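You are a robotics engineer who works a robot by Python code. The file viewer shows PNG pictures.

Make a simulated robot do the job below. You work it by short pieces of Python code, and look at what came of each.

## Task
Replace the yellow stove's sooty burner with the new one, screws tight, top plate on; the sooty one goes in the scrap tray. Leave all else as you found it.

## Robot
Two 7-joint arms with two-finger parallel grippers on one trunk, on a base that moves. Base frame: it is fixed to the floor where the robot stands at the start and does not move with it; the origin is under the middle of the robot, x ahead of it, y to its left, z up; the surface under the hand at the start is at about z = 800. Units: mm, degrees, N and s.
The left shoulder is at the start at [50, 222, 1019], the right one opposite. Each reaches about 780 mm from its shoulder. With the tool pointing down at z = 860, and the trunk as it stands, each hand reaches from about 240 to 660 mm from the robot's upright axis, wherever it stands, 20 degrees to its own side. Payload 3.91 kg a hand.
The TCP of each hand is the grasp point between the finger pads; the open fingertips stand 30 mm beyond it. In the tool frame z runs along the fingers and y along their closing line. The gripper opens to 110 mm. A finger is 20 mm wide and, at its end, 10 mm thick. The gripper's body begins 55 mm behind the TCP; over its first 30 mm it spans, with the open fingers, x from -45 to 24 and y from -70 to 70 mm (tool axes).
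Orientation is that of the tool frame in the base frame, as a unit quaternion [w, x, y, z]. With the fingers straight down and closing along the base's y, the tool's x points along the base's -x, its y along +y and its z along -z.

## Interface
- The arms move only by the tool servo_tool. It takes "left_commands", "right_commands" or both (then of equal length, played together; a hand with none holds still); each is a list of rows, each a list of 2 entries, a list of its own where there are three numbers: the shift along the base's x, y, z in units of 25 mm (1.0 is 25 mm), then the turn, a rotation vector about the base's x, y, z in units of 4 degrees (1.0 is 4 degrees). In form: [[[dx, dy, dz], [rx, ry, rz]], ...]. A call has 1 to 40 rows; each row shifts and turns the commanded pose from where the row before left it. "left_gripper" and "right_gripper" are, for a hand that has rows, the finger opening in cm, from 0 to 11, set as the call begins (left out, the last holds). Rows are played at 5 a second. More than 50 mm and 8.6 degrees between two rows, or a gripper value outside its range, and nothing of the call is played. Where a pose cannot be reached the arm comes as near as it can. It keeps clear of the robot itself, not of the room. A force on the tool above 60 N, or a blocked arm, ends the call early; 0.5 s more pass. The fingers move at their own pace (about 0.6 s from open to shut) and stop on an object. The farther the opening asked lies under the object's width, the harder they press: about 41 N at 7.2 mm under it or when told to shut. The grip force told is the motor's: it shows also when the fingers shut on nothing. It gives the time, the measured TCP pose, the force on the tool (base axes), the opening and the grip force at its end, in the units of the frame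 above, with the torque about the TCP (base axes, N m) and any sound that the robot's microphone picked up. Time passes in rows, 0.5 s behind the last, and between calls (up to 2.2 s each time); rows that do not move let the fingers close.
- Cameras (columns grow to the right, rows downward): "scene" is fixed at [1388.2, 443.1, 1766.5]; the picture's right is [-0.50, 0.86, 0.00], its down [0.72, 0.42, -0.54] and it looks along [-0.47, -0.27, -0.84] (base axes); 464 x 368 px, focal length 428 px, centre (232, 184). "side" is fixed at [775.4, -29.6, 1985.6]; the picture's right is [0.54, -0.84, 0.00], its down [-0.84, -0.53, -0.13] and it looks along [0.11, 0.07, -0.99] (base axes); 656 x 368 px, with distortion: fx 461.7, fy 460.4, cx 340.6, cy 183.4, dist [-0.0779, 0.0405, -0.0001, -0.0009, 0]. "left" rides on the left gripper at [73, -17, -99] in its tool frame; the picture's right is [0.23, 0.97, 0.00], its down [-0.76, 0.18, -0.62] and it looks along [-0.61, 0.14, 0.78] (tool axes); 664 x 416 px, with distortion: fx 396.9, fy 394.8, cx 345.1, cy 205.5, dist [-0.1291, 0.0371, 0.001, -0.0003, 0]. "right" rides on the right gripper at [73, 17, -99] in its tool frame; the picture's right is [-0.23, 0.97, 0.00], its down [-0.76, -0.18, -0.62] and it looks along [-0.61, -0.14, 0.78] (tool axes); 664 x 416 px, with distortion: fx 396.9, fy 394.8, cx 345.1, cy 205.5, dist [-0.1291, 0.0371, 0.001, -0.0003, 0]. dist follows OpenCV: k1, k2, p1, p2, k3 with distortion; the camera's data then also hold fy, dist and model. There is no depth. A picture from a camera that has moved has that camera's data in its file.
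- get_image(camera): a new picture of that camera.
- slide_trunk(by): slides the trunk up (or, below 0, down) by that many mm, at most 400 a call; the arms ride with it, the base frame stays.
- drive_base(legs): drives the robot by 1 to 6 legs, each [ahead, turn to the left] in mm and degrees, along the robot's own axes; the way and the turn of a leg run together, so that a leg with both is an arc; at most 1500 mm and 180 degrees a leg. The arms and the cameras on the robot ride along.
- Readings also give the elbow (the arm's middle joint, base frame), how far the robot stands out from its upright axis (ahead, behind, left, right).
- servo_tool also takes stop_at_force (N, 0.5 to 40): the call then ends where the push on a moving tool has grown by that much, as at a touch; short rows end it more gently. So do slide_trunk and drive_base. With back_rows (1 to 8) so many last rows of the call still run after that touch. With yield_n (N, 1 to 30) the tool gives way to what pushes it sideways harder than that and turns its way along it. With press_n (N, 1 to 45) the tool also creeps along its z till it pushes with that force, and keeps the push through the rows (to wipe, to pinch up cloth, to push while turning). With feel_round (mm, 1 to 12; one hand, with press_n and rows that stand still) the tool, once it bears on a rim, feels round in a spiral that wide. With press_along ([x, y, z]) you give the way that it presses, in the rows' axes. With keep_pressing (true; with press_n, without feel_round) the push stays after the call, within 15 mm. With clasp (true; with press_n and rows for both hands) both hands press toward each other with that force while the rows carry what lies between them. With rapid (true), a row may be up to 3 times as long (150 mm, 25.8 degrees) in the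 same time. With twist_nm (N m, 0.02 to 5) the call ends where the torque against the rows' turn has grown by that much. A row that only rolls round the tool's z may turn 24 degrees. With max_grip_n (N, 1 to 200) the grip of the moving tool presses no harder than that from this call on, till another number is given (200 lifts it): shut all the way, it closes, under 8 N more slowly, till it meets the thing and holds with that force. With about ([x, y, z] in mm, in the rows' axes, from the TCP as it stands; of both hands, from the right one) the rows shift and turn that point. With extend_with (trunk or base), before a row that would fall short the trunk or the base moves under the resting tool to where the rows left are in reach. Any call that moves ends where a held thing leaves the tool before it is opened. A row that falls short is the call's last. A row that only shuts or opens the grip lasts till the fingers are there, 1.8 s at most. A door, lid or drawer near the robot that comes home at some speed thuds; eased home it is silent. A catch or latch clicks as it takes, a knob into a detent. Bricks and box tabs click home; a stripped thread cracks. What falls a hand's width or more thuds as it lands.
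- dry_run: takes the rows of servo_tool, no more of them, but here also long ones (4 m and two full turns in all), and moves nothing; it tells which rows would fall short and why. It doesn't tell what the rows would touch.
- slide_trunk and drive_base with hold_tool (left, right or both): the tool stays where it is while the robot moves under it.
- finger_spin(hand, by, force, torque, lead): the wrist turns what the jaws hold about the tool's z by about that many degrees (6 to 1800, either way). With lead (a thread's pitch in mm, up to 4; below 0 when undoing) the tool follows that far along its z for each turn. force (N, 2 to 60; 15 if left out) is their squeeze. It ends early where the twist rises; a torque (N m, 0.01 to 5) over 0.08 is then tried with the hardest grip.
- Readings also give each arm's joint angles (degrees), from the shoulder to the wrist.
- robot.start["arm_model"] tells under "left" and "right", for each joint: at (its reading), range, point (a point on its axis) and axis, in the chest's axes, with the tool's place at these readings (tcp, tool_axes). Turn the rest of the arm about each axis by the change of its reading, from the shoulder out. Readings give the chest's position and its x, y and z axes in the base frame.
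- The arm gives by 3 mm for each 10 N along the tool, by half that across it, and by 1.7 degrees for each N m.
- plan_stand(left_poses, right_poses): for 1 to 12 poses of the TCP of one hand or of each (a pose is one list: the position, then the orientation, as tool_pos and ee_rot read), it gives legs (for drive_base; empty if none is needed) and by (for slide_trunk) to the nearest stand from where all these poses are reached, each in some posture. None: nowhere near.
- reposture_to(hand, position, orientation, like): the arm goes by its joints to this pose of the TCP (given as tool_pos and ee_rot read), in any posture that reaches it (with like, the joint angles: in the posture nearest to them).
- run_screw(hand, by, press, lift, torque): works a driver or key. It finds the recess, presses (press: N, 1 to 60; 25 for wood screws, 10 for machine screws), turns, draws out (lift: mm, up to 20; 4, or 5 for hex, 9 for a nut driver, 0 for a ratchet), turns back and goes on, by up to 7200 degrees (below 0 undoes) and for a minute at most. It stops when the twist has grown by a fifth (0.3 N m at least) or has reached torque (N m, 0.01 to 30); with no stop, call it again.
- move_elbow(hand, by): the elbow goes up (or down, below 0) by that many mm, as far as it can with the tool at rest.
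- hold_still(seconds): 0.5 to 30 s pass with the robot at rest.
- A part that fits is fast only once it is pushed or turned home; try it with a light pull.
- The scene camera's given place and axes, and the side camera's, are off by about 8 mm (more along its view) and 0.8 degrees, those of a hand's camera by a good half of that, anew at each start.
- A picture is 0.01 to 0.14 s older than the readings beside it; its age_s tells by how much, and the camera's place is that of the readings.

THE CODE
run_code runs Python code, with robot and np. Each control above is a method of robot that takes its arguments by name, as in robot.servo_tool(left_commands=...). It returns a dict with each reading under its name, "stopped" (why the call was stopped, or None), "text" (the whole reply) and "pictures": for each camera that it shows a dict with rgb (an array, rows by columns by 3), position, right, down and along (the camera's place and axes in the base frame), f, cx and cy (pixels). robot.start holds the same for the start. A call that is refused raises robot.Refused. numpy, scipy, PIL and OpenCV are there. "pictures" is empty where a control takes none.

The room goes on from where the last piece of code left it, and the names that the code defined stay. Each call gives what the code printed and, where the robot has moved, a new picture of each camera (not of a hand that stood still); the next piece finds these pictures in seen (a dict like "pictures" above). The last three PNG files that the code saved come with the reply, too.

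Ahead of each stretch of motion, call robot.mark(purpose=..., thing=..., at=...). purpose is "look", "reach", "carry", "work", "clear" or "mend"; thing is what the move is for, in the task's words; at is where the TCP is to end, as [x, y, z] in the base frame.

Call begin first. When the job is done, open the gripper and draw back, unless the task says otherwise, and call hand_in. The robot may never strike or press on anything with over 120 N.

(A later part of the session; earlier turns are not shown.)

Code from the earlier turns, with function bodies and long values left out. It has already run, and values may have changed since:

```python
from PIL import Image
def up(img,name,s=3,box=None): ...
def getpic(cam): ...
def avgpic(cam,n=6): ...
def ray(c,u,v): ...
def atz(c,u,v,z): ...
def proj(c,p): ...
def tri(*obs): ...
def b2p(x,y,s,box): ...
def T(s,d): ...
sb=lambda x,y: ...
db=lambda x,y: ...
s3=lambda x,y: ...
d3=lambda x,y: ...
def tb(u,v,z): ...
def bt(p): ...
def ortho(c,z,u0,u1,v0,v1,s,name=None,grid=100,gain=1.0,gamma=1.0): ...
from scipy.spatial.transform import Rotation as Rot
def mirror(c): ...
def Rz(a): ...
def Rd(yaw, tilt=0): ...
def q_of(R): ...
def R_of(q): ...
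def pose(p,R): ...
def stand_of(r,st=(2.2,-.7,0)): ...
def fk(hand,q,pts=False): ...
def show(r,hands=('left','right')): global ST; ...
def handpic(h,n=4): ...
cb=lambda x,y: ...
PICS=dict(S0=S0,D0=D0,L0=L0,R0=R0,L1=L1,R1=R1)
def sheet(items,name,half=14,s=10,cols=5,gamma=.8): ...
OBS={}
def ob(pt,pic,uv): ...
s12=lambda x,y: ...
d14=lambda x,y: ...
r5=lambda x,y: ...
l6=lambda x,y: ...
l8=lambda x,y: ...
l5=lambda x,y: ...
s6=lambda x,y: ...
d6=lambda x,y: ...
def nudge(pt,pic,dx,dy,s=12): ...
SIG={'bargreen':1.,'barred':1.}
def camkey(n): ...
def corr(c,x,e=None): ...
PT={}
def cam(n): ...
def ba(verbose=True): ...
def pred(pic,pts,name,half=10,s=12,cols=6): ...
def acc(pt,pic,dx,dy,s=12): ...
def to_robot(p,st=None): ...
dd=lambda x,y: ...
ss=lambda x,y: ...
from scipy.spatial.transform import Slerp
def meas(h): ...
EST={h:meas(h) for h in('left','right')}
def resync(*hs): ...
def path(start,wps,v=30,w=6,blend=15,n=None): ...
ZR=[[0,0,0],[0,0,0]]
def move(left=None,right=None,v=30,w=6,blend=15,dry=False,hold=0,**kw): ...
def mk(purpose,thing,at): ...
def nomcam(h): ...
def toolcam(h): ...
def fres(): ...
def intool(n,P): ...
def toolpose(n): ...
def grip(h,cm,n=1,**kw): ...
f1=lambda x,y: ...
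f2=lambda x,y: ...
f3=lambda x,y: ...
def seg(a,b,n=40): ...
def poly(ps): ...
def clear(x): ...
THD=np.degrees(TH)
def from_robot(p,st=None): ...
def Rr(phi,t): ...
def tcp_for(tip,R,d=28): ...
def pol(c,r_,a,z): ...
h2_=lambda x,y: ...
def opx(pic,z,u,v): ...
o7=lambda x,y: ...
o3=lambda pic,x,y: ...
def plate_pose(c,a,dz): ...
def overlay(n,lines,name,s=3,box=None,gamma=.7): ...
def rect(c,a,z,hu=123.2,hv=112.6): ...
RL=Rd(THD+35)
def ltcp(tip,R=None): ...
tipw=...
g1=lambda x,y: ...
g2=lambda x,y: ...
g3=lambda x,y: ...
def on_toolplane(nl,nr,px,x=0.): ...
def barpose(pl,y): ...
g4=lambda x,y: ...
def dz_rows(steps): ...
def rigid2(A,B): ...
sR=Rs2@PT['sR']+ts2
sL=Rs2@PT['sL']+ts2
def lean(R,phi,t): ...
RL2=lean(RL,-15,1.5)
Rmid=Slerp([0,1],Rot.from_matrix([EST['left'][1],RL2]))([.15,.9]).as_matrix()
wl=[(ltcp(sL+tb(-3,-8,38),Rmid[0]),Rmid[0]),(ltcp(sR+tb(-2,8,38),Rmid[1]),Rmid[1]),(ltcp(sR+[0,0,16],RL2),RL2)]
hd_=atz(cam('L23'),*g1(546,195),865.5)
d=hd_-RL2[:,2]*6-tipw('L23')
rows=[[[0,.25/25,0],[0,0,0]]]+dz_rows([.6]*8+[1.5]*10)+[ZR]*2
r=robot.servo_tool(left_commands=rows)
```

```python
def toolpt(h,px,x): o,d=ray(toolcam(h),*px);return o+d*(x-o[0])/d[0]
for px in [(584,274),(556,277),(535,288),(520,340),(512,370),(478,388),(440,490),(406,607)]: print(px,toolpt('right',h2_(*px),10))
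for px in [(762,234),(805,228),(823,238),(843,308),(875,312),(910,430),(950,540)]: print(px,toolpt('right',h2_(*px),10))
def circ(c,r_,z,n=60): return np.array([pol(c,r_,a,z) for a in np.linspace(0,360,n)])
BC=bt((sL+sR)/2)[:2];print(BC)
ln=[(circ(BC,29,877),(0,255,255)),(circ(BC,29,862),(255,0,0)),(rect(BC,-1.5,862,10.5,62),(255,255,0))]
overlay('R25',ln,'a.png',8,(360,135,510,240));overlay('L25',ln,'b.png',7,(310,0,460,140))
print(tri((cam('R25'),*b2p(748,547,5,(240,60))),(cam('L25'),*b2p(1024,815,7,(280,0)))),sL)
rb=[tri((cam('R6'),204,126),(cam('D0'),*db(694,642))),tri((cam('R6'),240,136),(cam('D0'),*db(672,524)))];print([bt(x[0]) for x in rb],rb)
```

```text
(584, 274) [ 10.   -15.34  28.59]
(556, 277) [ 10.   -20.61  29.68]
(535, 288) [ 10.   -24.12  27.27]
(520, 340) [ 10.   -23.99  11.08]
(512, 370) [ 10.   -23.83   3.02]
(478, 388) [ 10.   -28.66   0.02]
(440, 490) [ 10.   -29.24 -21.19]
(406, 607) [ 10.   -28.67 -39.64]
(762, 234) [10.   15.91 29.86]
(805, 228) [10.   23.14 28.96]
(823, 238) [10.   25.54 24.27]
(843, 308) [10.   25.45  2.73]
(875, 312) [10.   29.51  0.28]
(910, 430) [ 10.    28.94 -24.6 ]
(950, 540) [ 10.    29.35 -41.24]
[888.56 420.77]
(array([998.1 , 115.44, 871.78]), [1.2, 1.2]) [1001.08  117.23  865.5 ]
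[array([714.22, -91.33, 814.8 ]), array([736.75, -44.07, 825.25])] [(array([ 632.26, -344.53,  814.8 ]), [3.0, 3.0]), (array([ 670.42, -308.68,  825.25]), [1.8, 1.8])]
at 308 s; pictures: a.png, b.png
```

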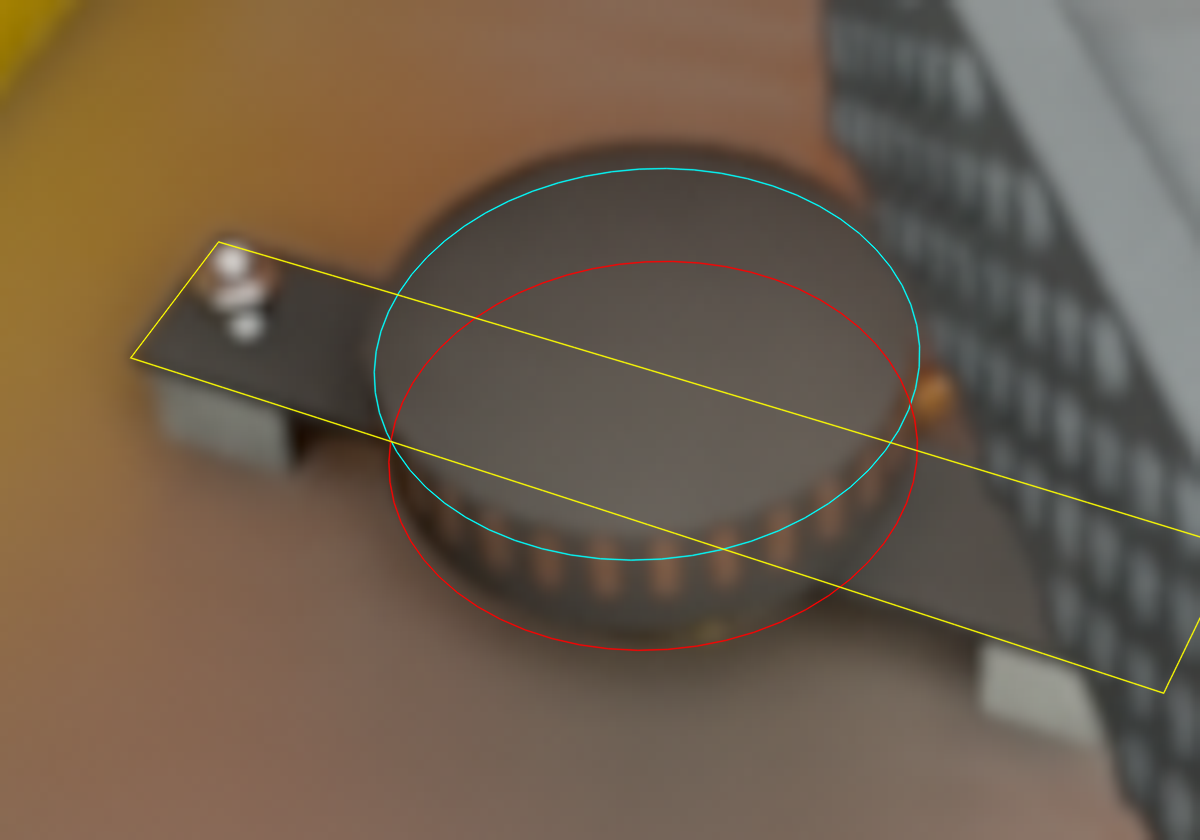

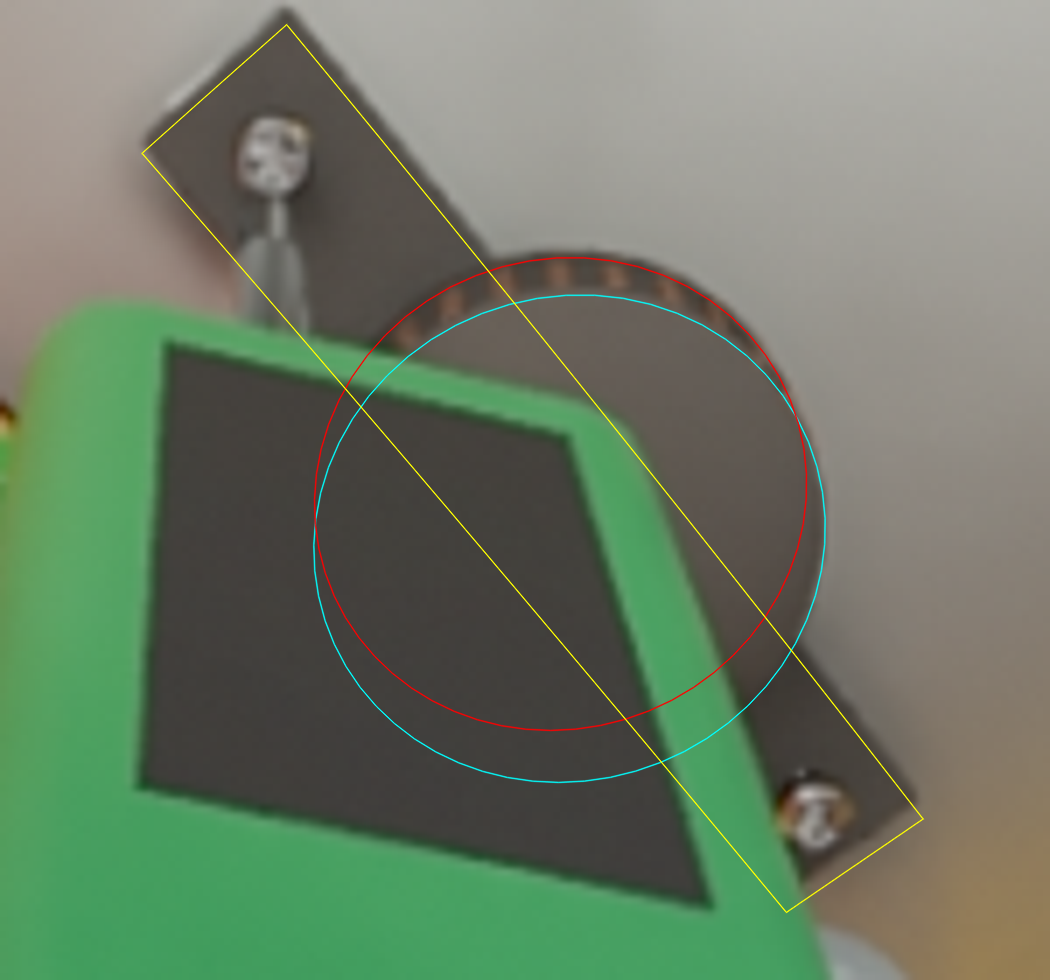

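```python
RP=Rd(THD+5);PK=tb(775,605,1115)
wl=[(EST['left'][0]+tb(-20,15,30),None),(PK,RP)]
r=move(left=wl,dry=True)
if 'every row' in r['text']:
    mk('clear','electric screwdriver',PK)
    r=move(left=wl)
    def pinch(head,R,zc):  # TCP that puts the finger's lowest corner at height zc, just behind the head's axis
        f=R[:,2]*[1,1,0];f/=np.linalg.norm(f)
        return np.array([head[0],head[1],zc])-f*PB-R@np.array([-10,0,30.])
    PB=1.5
    RS_R=Rr(15,32)
    mk('reach','right screw',pinch(sR,RS_R,864))
    r=robot.slide_trunk(by=-100,hold_tool='left');show(r);resync()
    pre=pinch(sR,RS_R,864+22)
    wr=[(pre+tb(-25,0,35),Rr(18,40)),(pre,RS_R)]
    r=move(right=wr+[(pre-[0,0,22],RS_R)],dry=True)
```

```text
dry 12 every row is in reach
t 311.1 stopped: None
left pos [940.3, 281.8, 1115.6] uv [ 773.71  604.12 1115.6 ] z [-0.0003, -0.002, -1.0] yaw -16.2 F [-0.8, 0.0, -3.7] T [0.01, -0.04, -0.01] w 41.7 g 40.8 q [104.0, 51.2, -89.3, 81.5, -82.9, 102.7, -143.3] elb [ 525.46  735.95 1239.3 ]
base [361.9, 177.1, -21.5] chest [364.4, 175.4, 1190.8] {"left joints allow a turn about the tool's z of": [20.0, -320.0], 'stops so far': 1}
  err left [-1.53 -0.35  0.6 ] [-0.11  0.02  0.09]
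t 313.2 stopped: None
left pos [941.4, 280.5, 1116.1] uv [ 775.2  603.3 1116.1] z [-0.0003, -0.002, -1.0] yaw -16.2 F [0.5, 0.1, -3.4] T [-0.02, -0.03, 0.0] w 41.7 g 41.0 q [115.0, 44.6, -88.6, 69.4, -79.3, 113.8, -147.0] elb [ 534.86  710.74 1183.9 ]
right pos [814.0, 82.5, 944.0] uv [728.43 372.55 944.  ] z [0.9569, 0.2364, -0.1685] yaw -166.2 F [0.1, 0.5, -0.2] T [0.02, -0.01, 0.0] w 84.7 g 0.1 q [98.6, 12.9, -122.0, 117.9, -9.1, -66.9, -60.7] elb [ 616.11   21.68 1122.4 ]
base [361.9, 177.1, -21.5] chest [363.1, 176.1, 1091.1] {'stops so far': 1}
dry 12 every row is in reach
at 313 s; pictures: scene, right, left, side
```

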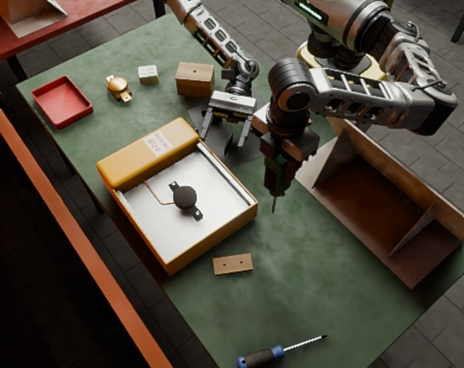

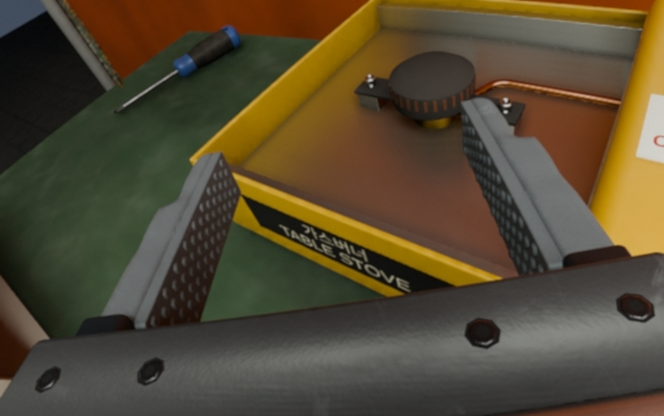

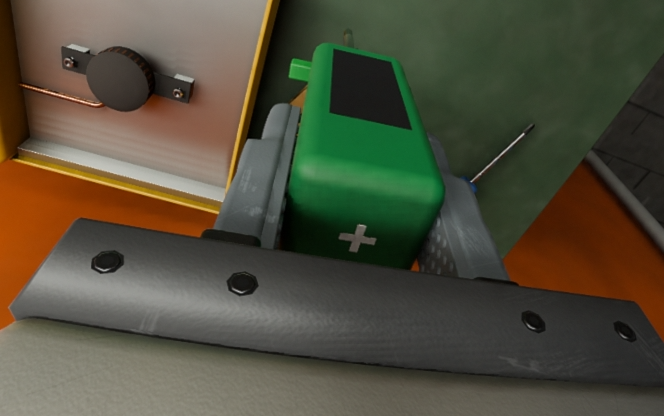

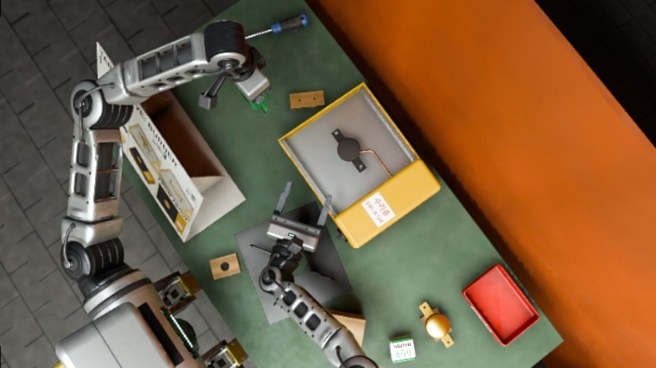

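```python
PICS['L26']=handpic('left',6);PICS['R26']=handpic('right',8);PICS['S26']=avgpic('scene',6);PICS['D26']=avgpic('side',6)
r=move(right=wr,right_gripper=1.6)
PICS['R27']=handpic('right',8);PICS['L27']=handpic('left',6)
ob('sLup','R26',(370,78));OBS.pop(('sLup','R26'))
a=overlay('R26',[],None,7,(345,45,535,140));b=overlay('L26',[],None,7,(35,25,225,120));Image.fromarray(np.vstack([a,b])).save('a.png')
overlay('R27',[([sR+[0,0,4]],(0,255,255))],'b.png',4,(100,40,440,260),gamma=.55);overlay('L27',[],'c.png',6,(0,0,210,130))
```

```text
t 315.8 stopped: None
right pos [952.0, 23.8, 916.9] uv [878.32 367.99 916.9 ] z [0.5189, -0.0633, -0.8525] yaw 173.6 F [0.9, 0.1, 0.5] T [0.02, -0.02, 0.02] w 16.6 g 0.0 q [103.4, -6.4, -117.4, 57.4, 91.8, -52.5, -127.0] elb [ 610.68  120.13 1149.8 ]
base [361.9, 177.1, -21.5] chest [363.1, 176.0, 1091.2] {"right joints allow a turn about the tool's z of": [300.0, -40.0], 'stops so far': 1}
  err right [0.52 1.54 0.16] [-0.28  0.52 -0.11]
at 316 s; pictures: scene, right, side, a.png, b.png, c.png
```

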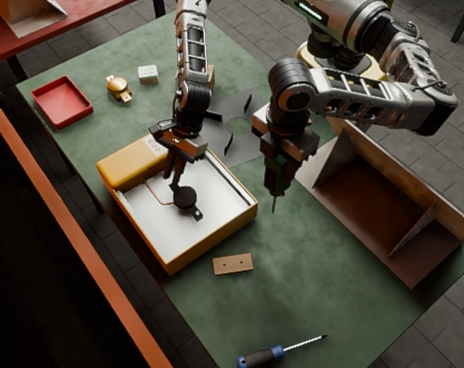

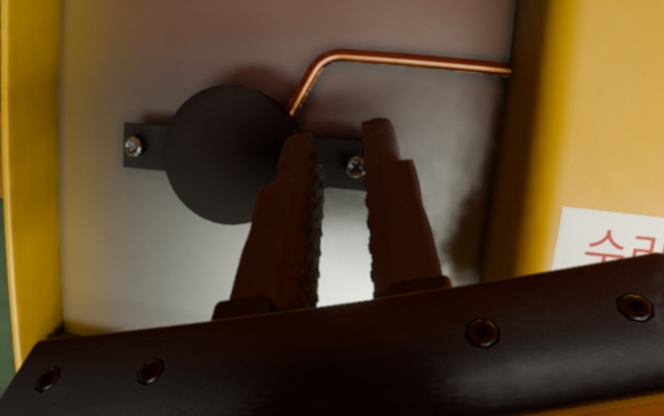

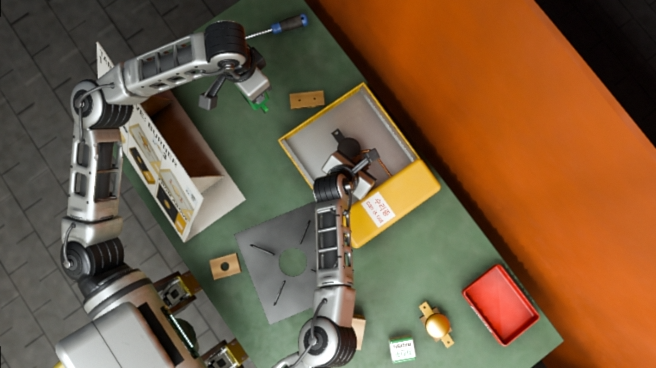

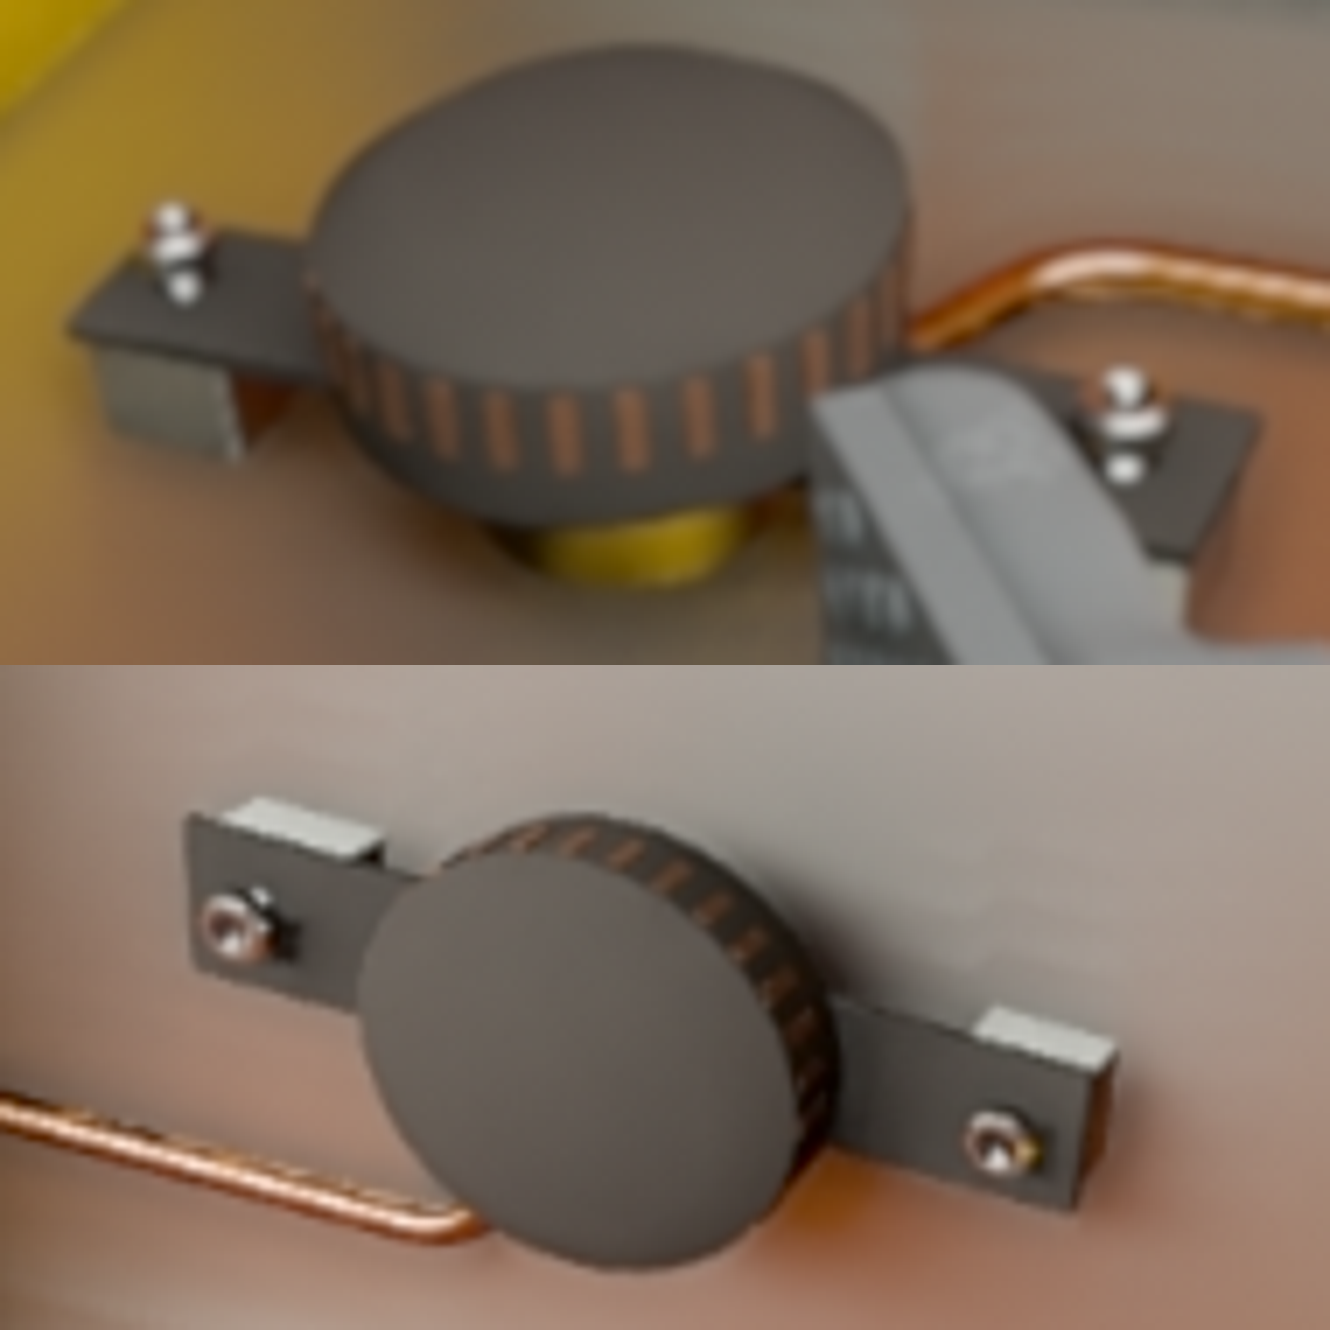

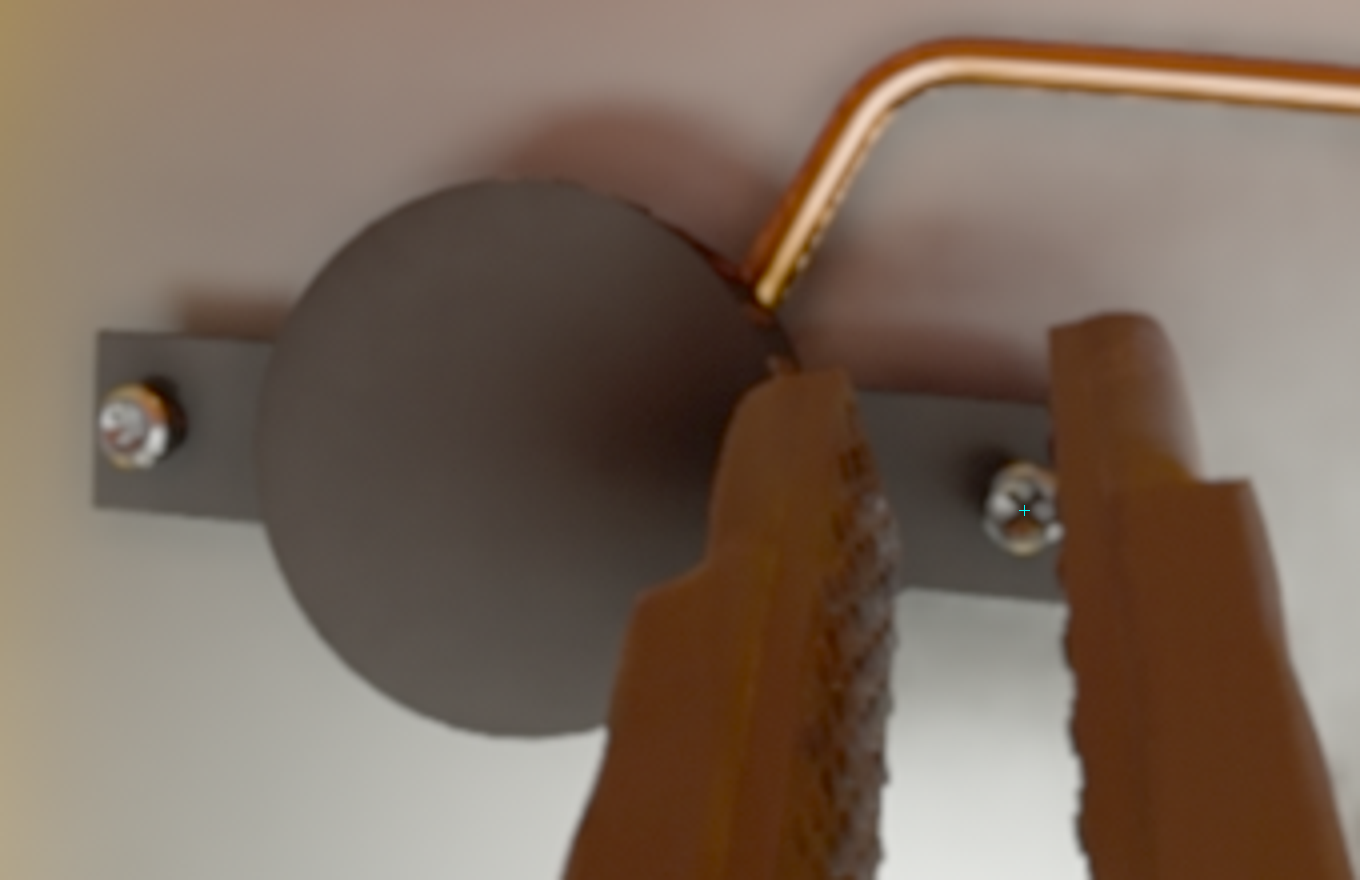

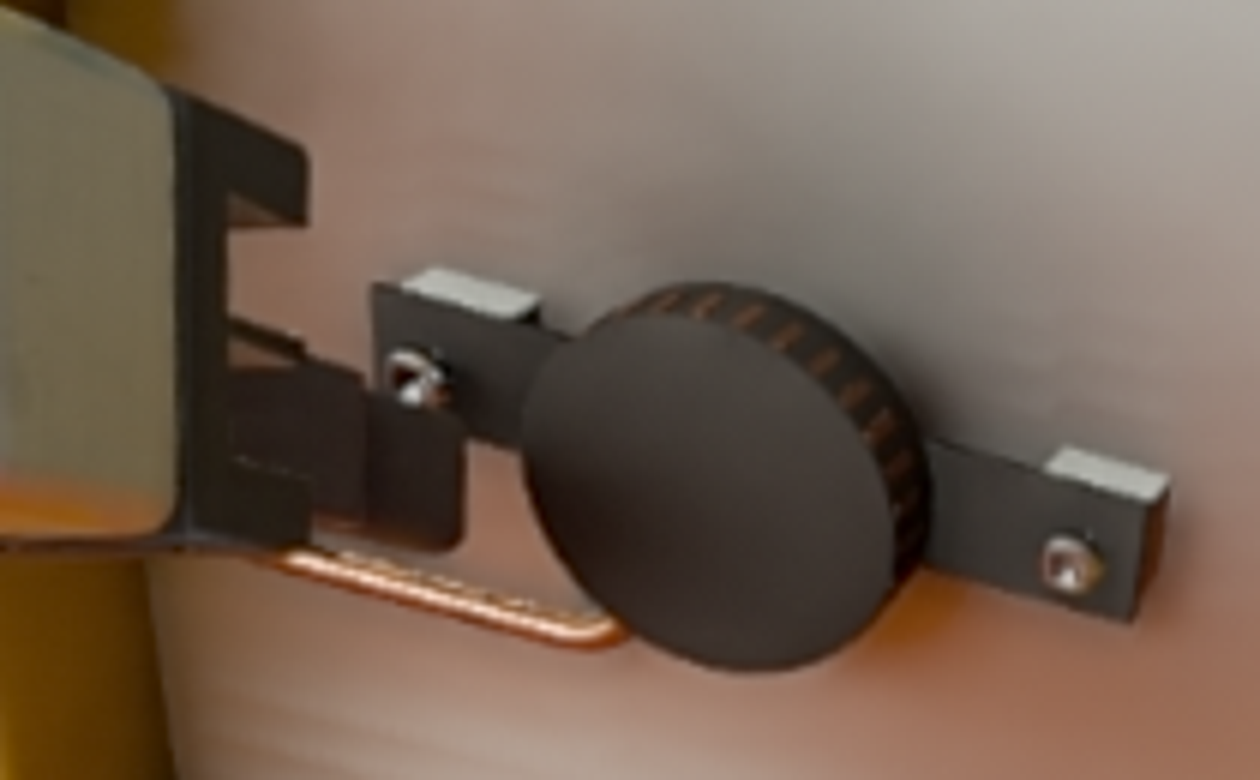

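```python
r7=lambda x,y:b2p(x,y,7,(345,45));l7=lambda x,y:b2p(x,y-665,7,(35,25));r4=lambda x,y:b2p(x,y,4,(100,40))
ob('uR','R26',r7(1126,400));ob('uR','L26',l7(237,929));ob('uR','R27',r4(1025,508))
ob('uL','R26',r7(176,230));ob('uL','L26',l7(1000,1143));ob('uL','R27',r4(133,426))
ob('eLn','R26',r7(64,323));ob('eLn','L26',l7(1093,1072));ob('eLn','R27',r4(93,507))
ob('eLf','L26',l7(1074,1213));ob('eLf','R27',r4(98,329))
ob('eRf','R26',r7(1266,417));ob('eRf','L26',l7(191,965))
ob('eRn','R26',r7(1193,556));ob('eRn','L26',l7(183,815))
for k in('uR','uL','eLn','eLf','eRf','eRn'): SIG[k]=.5
ba(['uR','uL','eLn','eLf','eRf','eRn','nh1','nh2'])
p,R=toolpose('R27');corner=p+R@np.array([-10,0,29.5]);print('corner',bt(corner),bt(PT['uR']-corner))
```

```text
cost 61.54552147255482 220
scene [ 2.24 -3.16 15.26 -0.37 -0.33  0.59] +- [2.47 3.27 2.05 0.17 0.13 0.1 ]
side [ 2.74  0.83 -2.61 -0.15  0.2   0.4 ] +- [2.91 3.36 1.3  0.16 0.15 0.07]
left [-3.46  2.54 -2.45 -0.12  0.14  0.46] +- [0.37 0.37 0.58 0.08 0.07 0.07]
right [ 0.76 -3.64  5.71 -0.75  0.22 -0.13] +- [0.37 0.37 0.58 0.08 0.08 0.09]
nh1 [ 750.39 -297.87  817.39] uv [807.33  -4.94 817.39] +- [0.8 0.8 1.3]
nh2 [ 708.51 -392.99  818.22] uv [ 802.87 -108.78  818.22] +- [0.8 1.  1.5]
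uR [960.57  21.79 869.33] uv [887.04 369.23 869.33] +- [0.6 0.6 1. ]
uL [1000.5   116.78  868.8 ] uv [889.74 472.24 868.8 ] +- [0.7 0.6 1. ]
eLn [994.46 129.82 862.26] uv [879.37 482.19 862.26] +- [0.7 0.6 1. ]
eLf [1014.19  121.38  862.37] uv [900.82 481.49 862.37] +- [0.8 0.7 1.1]
eRf [966.2    8.25 862.76] uv [897.21 358.67 862.76] +- [0.9 0.7 1.1]
eRn [946.72  16.42 862.3 ] uv [876.08 359.2  862.3 ] +- [0.8 0.7 1.1]
  res phole L6 [-0.16 -1.2 ]
corner [885.35 370.68 887.36] [  1.69  -1.45 -18.03]
at 316 s; pictures: none, as the robot has not moved
```

```python
fw=tb(np.cos(np.radians(15)),np.sin(np.radians(15)),0)
tgt=PT['uR']-fw*2.4;tgt[2]=863.9
d=tgt-corner;print(d)
mk('reach','right screw',EST['right'][0]+d)
r=move(right=[(EST['right'][0]+d*[1,1,.4],None),(EST['right'][0]+d,None)],v=7,blend=2,stop_at_force=4)
PICS['R28']=handpic('right',4)
p,R=toolpose('R28');print(bt(PT['uR']-(p+R@np.array([-10,0,29.5]))))
r=grip('right',0,4,max_grip_n=20)
PICS['R29']=handpic('right',4)
Image.fromarray(np.hstack([overlay(n,[],None,6,(280,100,410,220),gamma=.55) for n in('R28','R29')])).save('a.png')
```

```text
[ -1.34  -1.7  -23.46]
t 317.4 stopped: None
right pos [949.4, 21.7, 893.5] uv [876.67 365.09 893.5 ] z [0.5226, -0.0635, -0.8502] yaw 173.6 F [0.0, -0.5, 0.0] T [-0.01, -0.03, 0.01] w 16.6 g 0.1 q [101.8, -6.7, -120.0, 58.2, 90.5, -49.7, -124.7] elb [ 612.28  120.98 1140.  ]
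base [361.9, 177.1, -21.5] chest [363.1, 176.1, 1091.1] {"right joints allow a turn about the tool's z of": [300.0, -40.0], 'stops so far': 1}
  err right [-0.9   0.68  0.17] [-0.21  0.11 -0.08]
[3.44 1.58 6.48]
t 318.8 stopped: None
right pos [949.9, 21.5, 893.5] uv [877.2  365.08 893.5 ] z [0.5226, -0.0635, -0.8502] yaw 173.6 F [-0.1, -0.5, 1.1] T [0.01, -0.02, 0.03] w 7.9 g 28.5 q [101.8, -6.7, -120.0, 57.9, 90.5, -49.7, -124.9] elb [ 612.79  120.21 1138.8 ]
base [361.9, 177.1, -21.5] chest [363.1, 176.1, 1091.1] {'left_mean force': [-0.18, 0.11, -3.12], 'right_mean force': [0.05, 0.04, 0.44], "right joints allow a turn about the tool's z of": [300.0, -40.0], 'stops so far': 1}
at 319 s; pictures: scene, right, side, a.png
```

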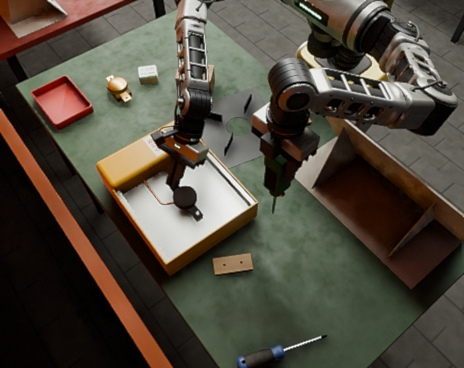

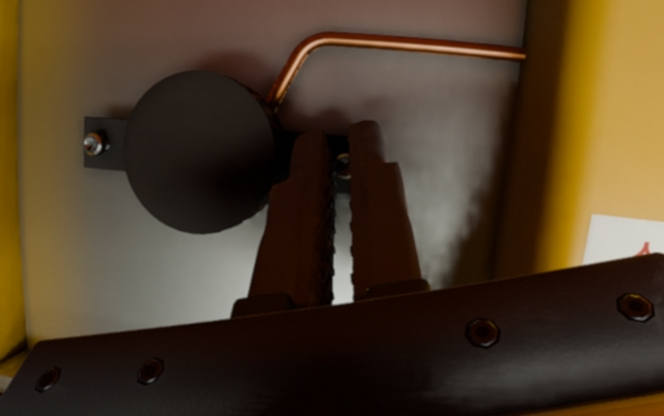

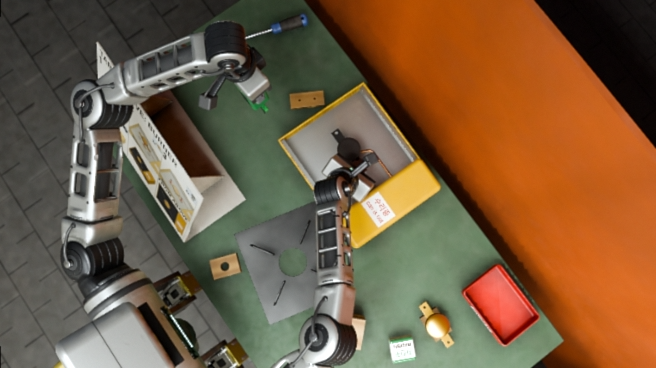

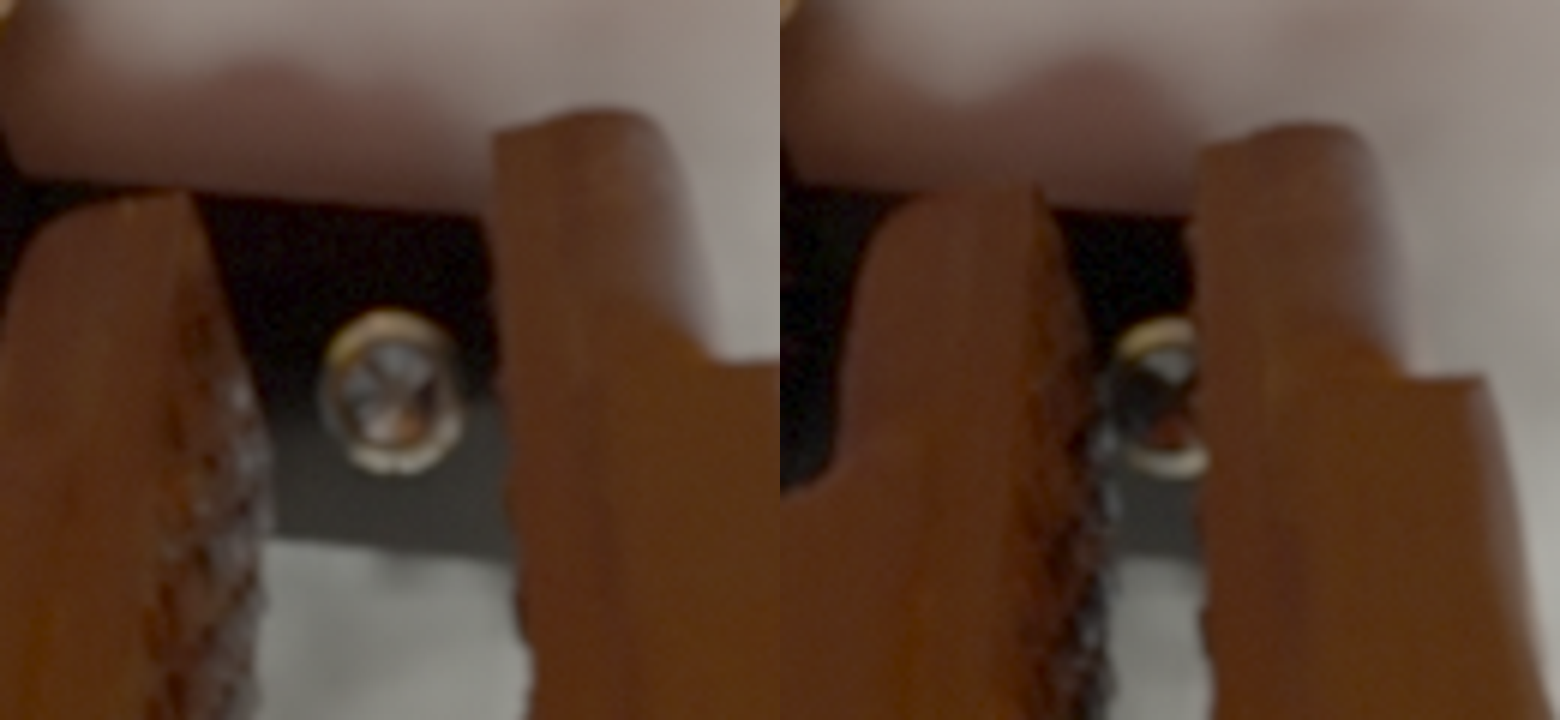

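```python
mk('carry','right screw',EST['right'][0]+[0,0,30])
r=move(right=[(EST['right'][0]+[0,0,30],None)],v=3,stop_at_force=5)
PICS['R30']=handpic('right',6);PICS['L30']=handpic('left',8);PICS['S30']=avgpic('scene',6)
overlay('R30',[],'a.png',6,(280,100,410,220),gamma=.55);overlay('L30',[],'b.png',10,(10,25,130,110),gamma=.6);overlay('S30',[],'c.png',14,(150,155,215,225),gamma=.8)
```

```text
t 321.6 stopped: None
right pos [949.9, 20.6, 922.3] uv [877.53 364.25 922.3 ] z [0.5226, -0.0635, -0.8502] yaw 173.6 F [-0.4, 0.7, -0.4] T [-0.01, -0.04, -0.03] w 7.9 g 28.9 q [104.4, -5.6, -117.4, 58.9, 91.9, -52.6, -126.5] elb [ 611.1   116.01 1155.7 ]
base [361.9, 177.1, -21.5] chest [363.1, 176.1, 1091.1] {"right joints allow a turn about the tool's z of": [300.0, -40.0], 'stops so far': 1}
  err right [-0.13 -0.62 -1.08] [-0.15  0.08 -0.06]
at 322 s; pictures: scene, right, side, a.png, b.png, c.png
```

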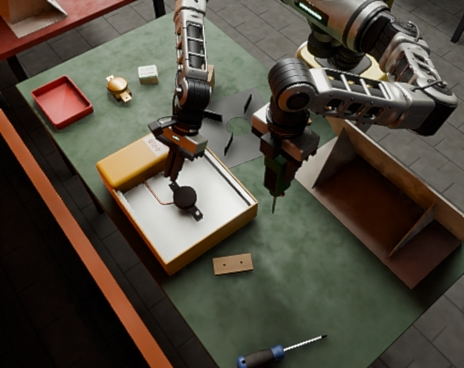

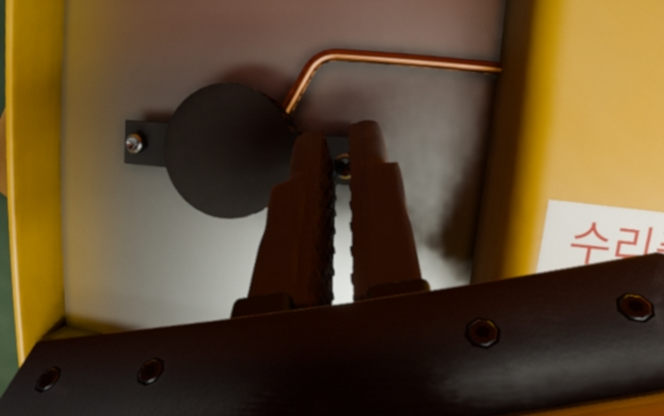

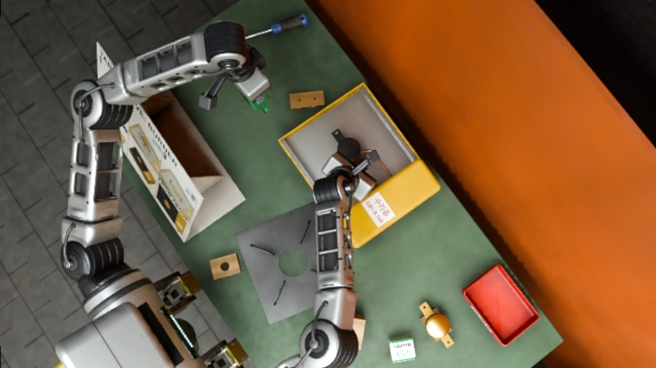

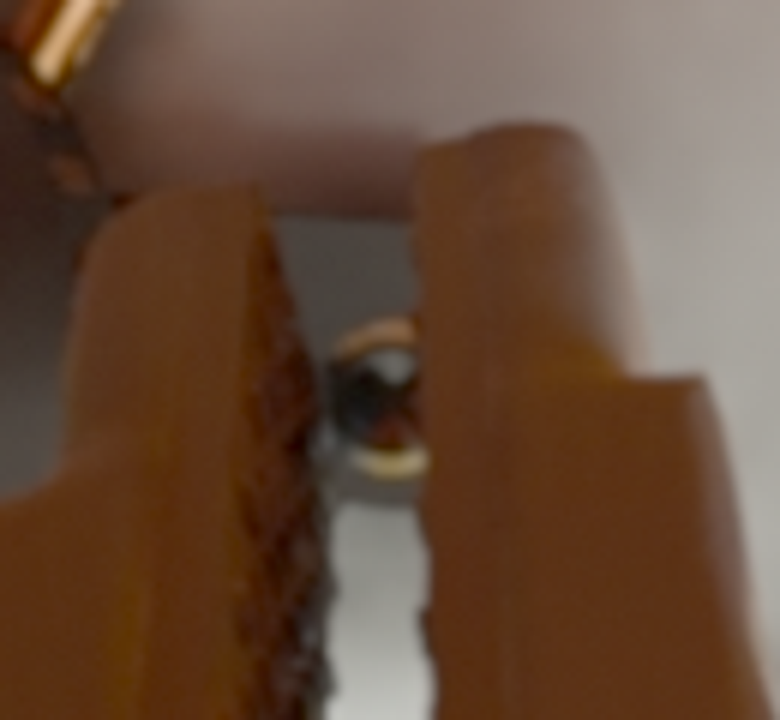

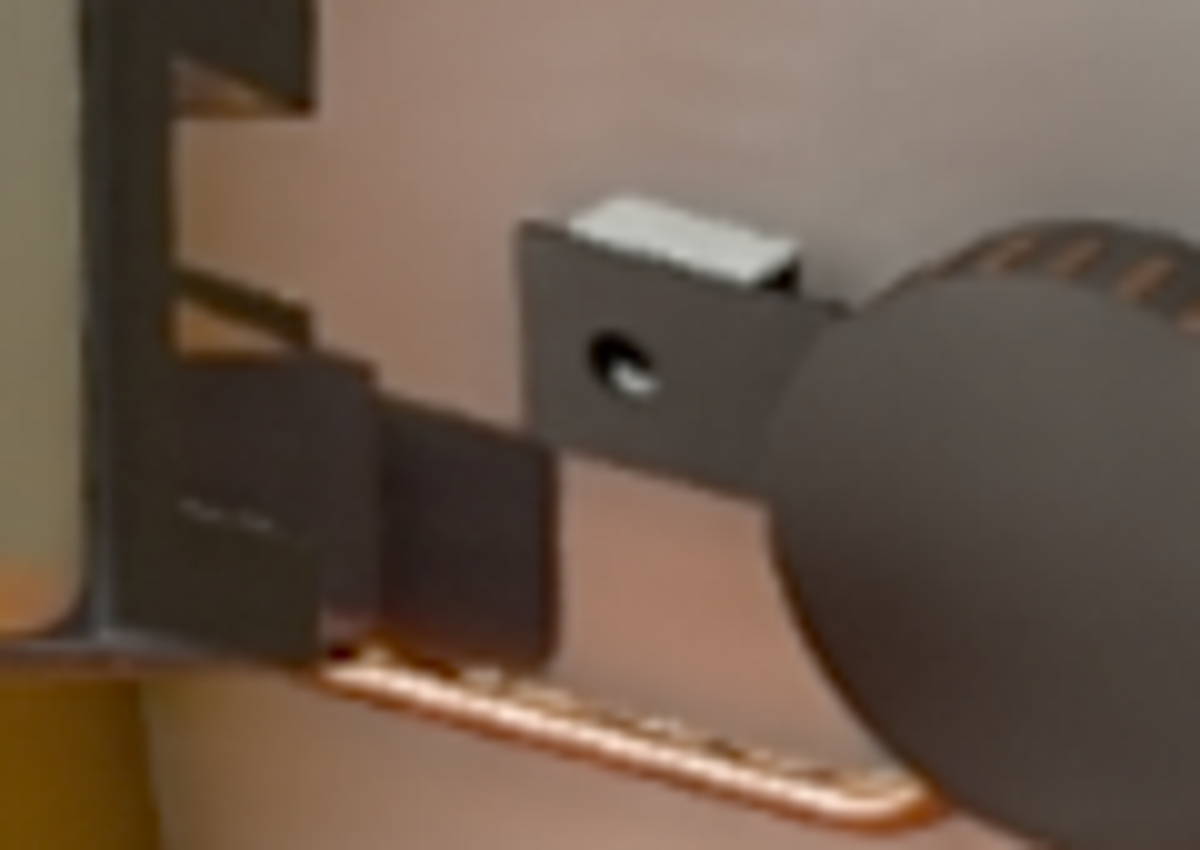

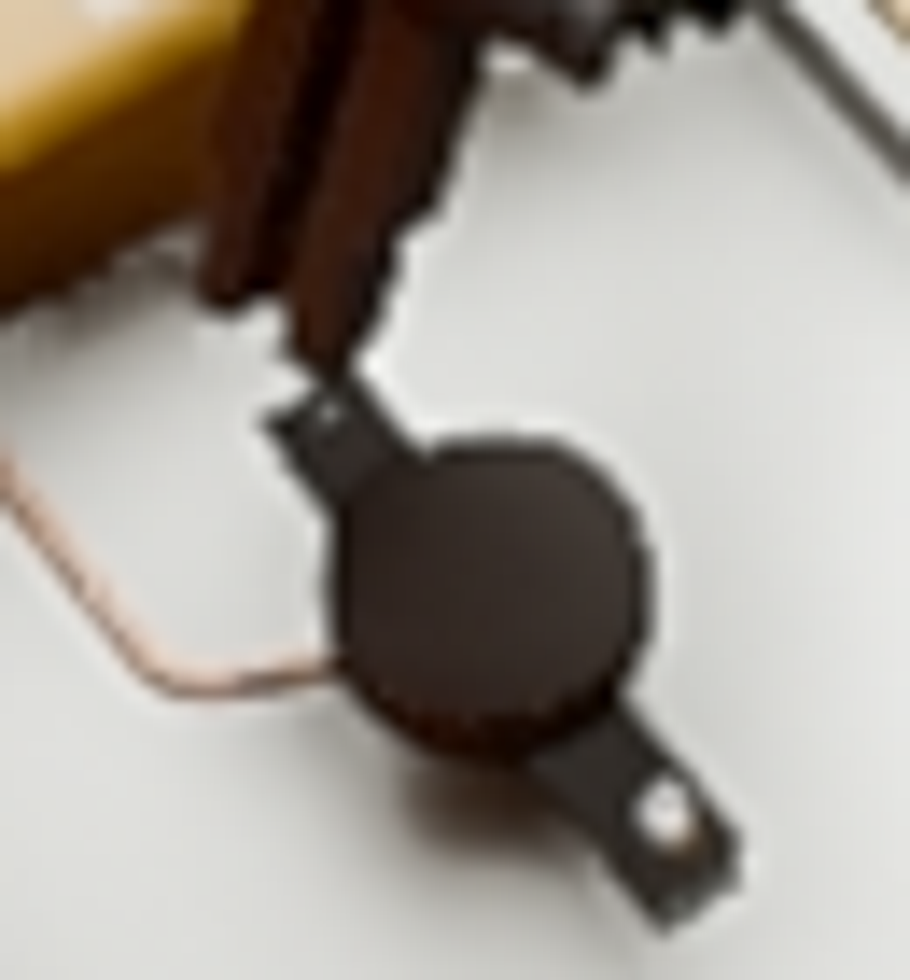

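```python
def head_in_tool(n_grasp,P_,px):
    q=intool(n_grasp,P_);o,d=ray(toolcam('right'),*px);return o+d*((q-o)@d)
HR=head_in_tool('R29',PT['uR'],b2p(391,398,6,(280,100)));print(intool('R29',PT['uR']),HR)
RGR=toolpose('R29')[1]
RN1=Rz(-17)@EST['right'][1]
def rt(head,R,H): return np.array(head)-R@H
n1=PT['nh1'].copy();n1[2]=817
pre=rt(n1+tb(-21,1,26),RN1,HR)
p0=EST['right'][0]
wr=[(p0+tb(-8,-15,42),None),(pre+tb(5,150,125),Rz(-10)@EST['right'][1]),(pre+tb(-3,10,45),RN1),(pre,RN1)]
r=move(right=wr,dry=True)
if 'every row' in r['text']:
    mk('carry','right screw',rt(n1+[0,0,7],RN1,HR))
    r=move(right=wr,v=30)
    PICS['R31']=handpic('right',6);PICS['S31']=avgpic('scene',6)
    overlay('R31',[([PT['nh1']],(0,255,255)),([PT['nh2']],(0,255,255))],'a.png',4,(270,0,620,230),gamma=.7);overlay('S31',[],'b.png',14,(95,55,165,115),gamma=.8)
```

```text
[-3.87 -0.79 25.65] [-4.12  0.21 25.63]
dry 18 every row is in reach
t 325.6 stopped: None
right pos [722.5, -286.9, 865.8] uv [777.36  -4.85 865.8 ] z [0.4819, -0.2088, -0.851] yaw 156.8 F [-0.2, -0.1, -0.7] T [0.03, -0.01, 0.01] w 7.9 g 28.3 q [107.2, 61.1, -123.9, 110.5, 61.2, -51.3, -116.8] elb [ 474.96 -179.53 1126.7 ]
base [361.9, 177.1, -21.5] chest [363.1, 176.0, 1091.5] {"right joints allow a turn about the tool's z of": [300.0, -60.0], 'stops so far': 1}
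  err right [ 0.38 -1.84 -1.15] [0.12 0.09 0.18]
at 326 s; pictures: scene, right, side, a.png, b.png
```

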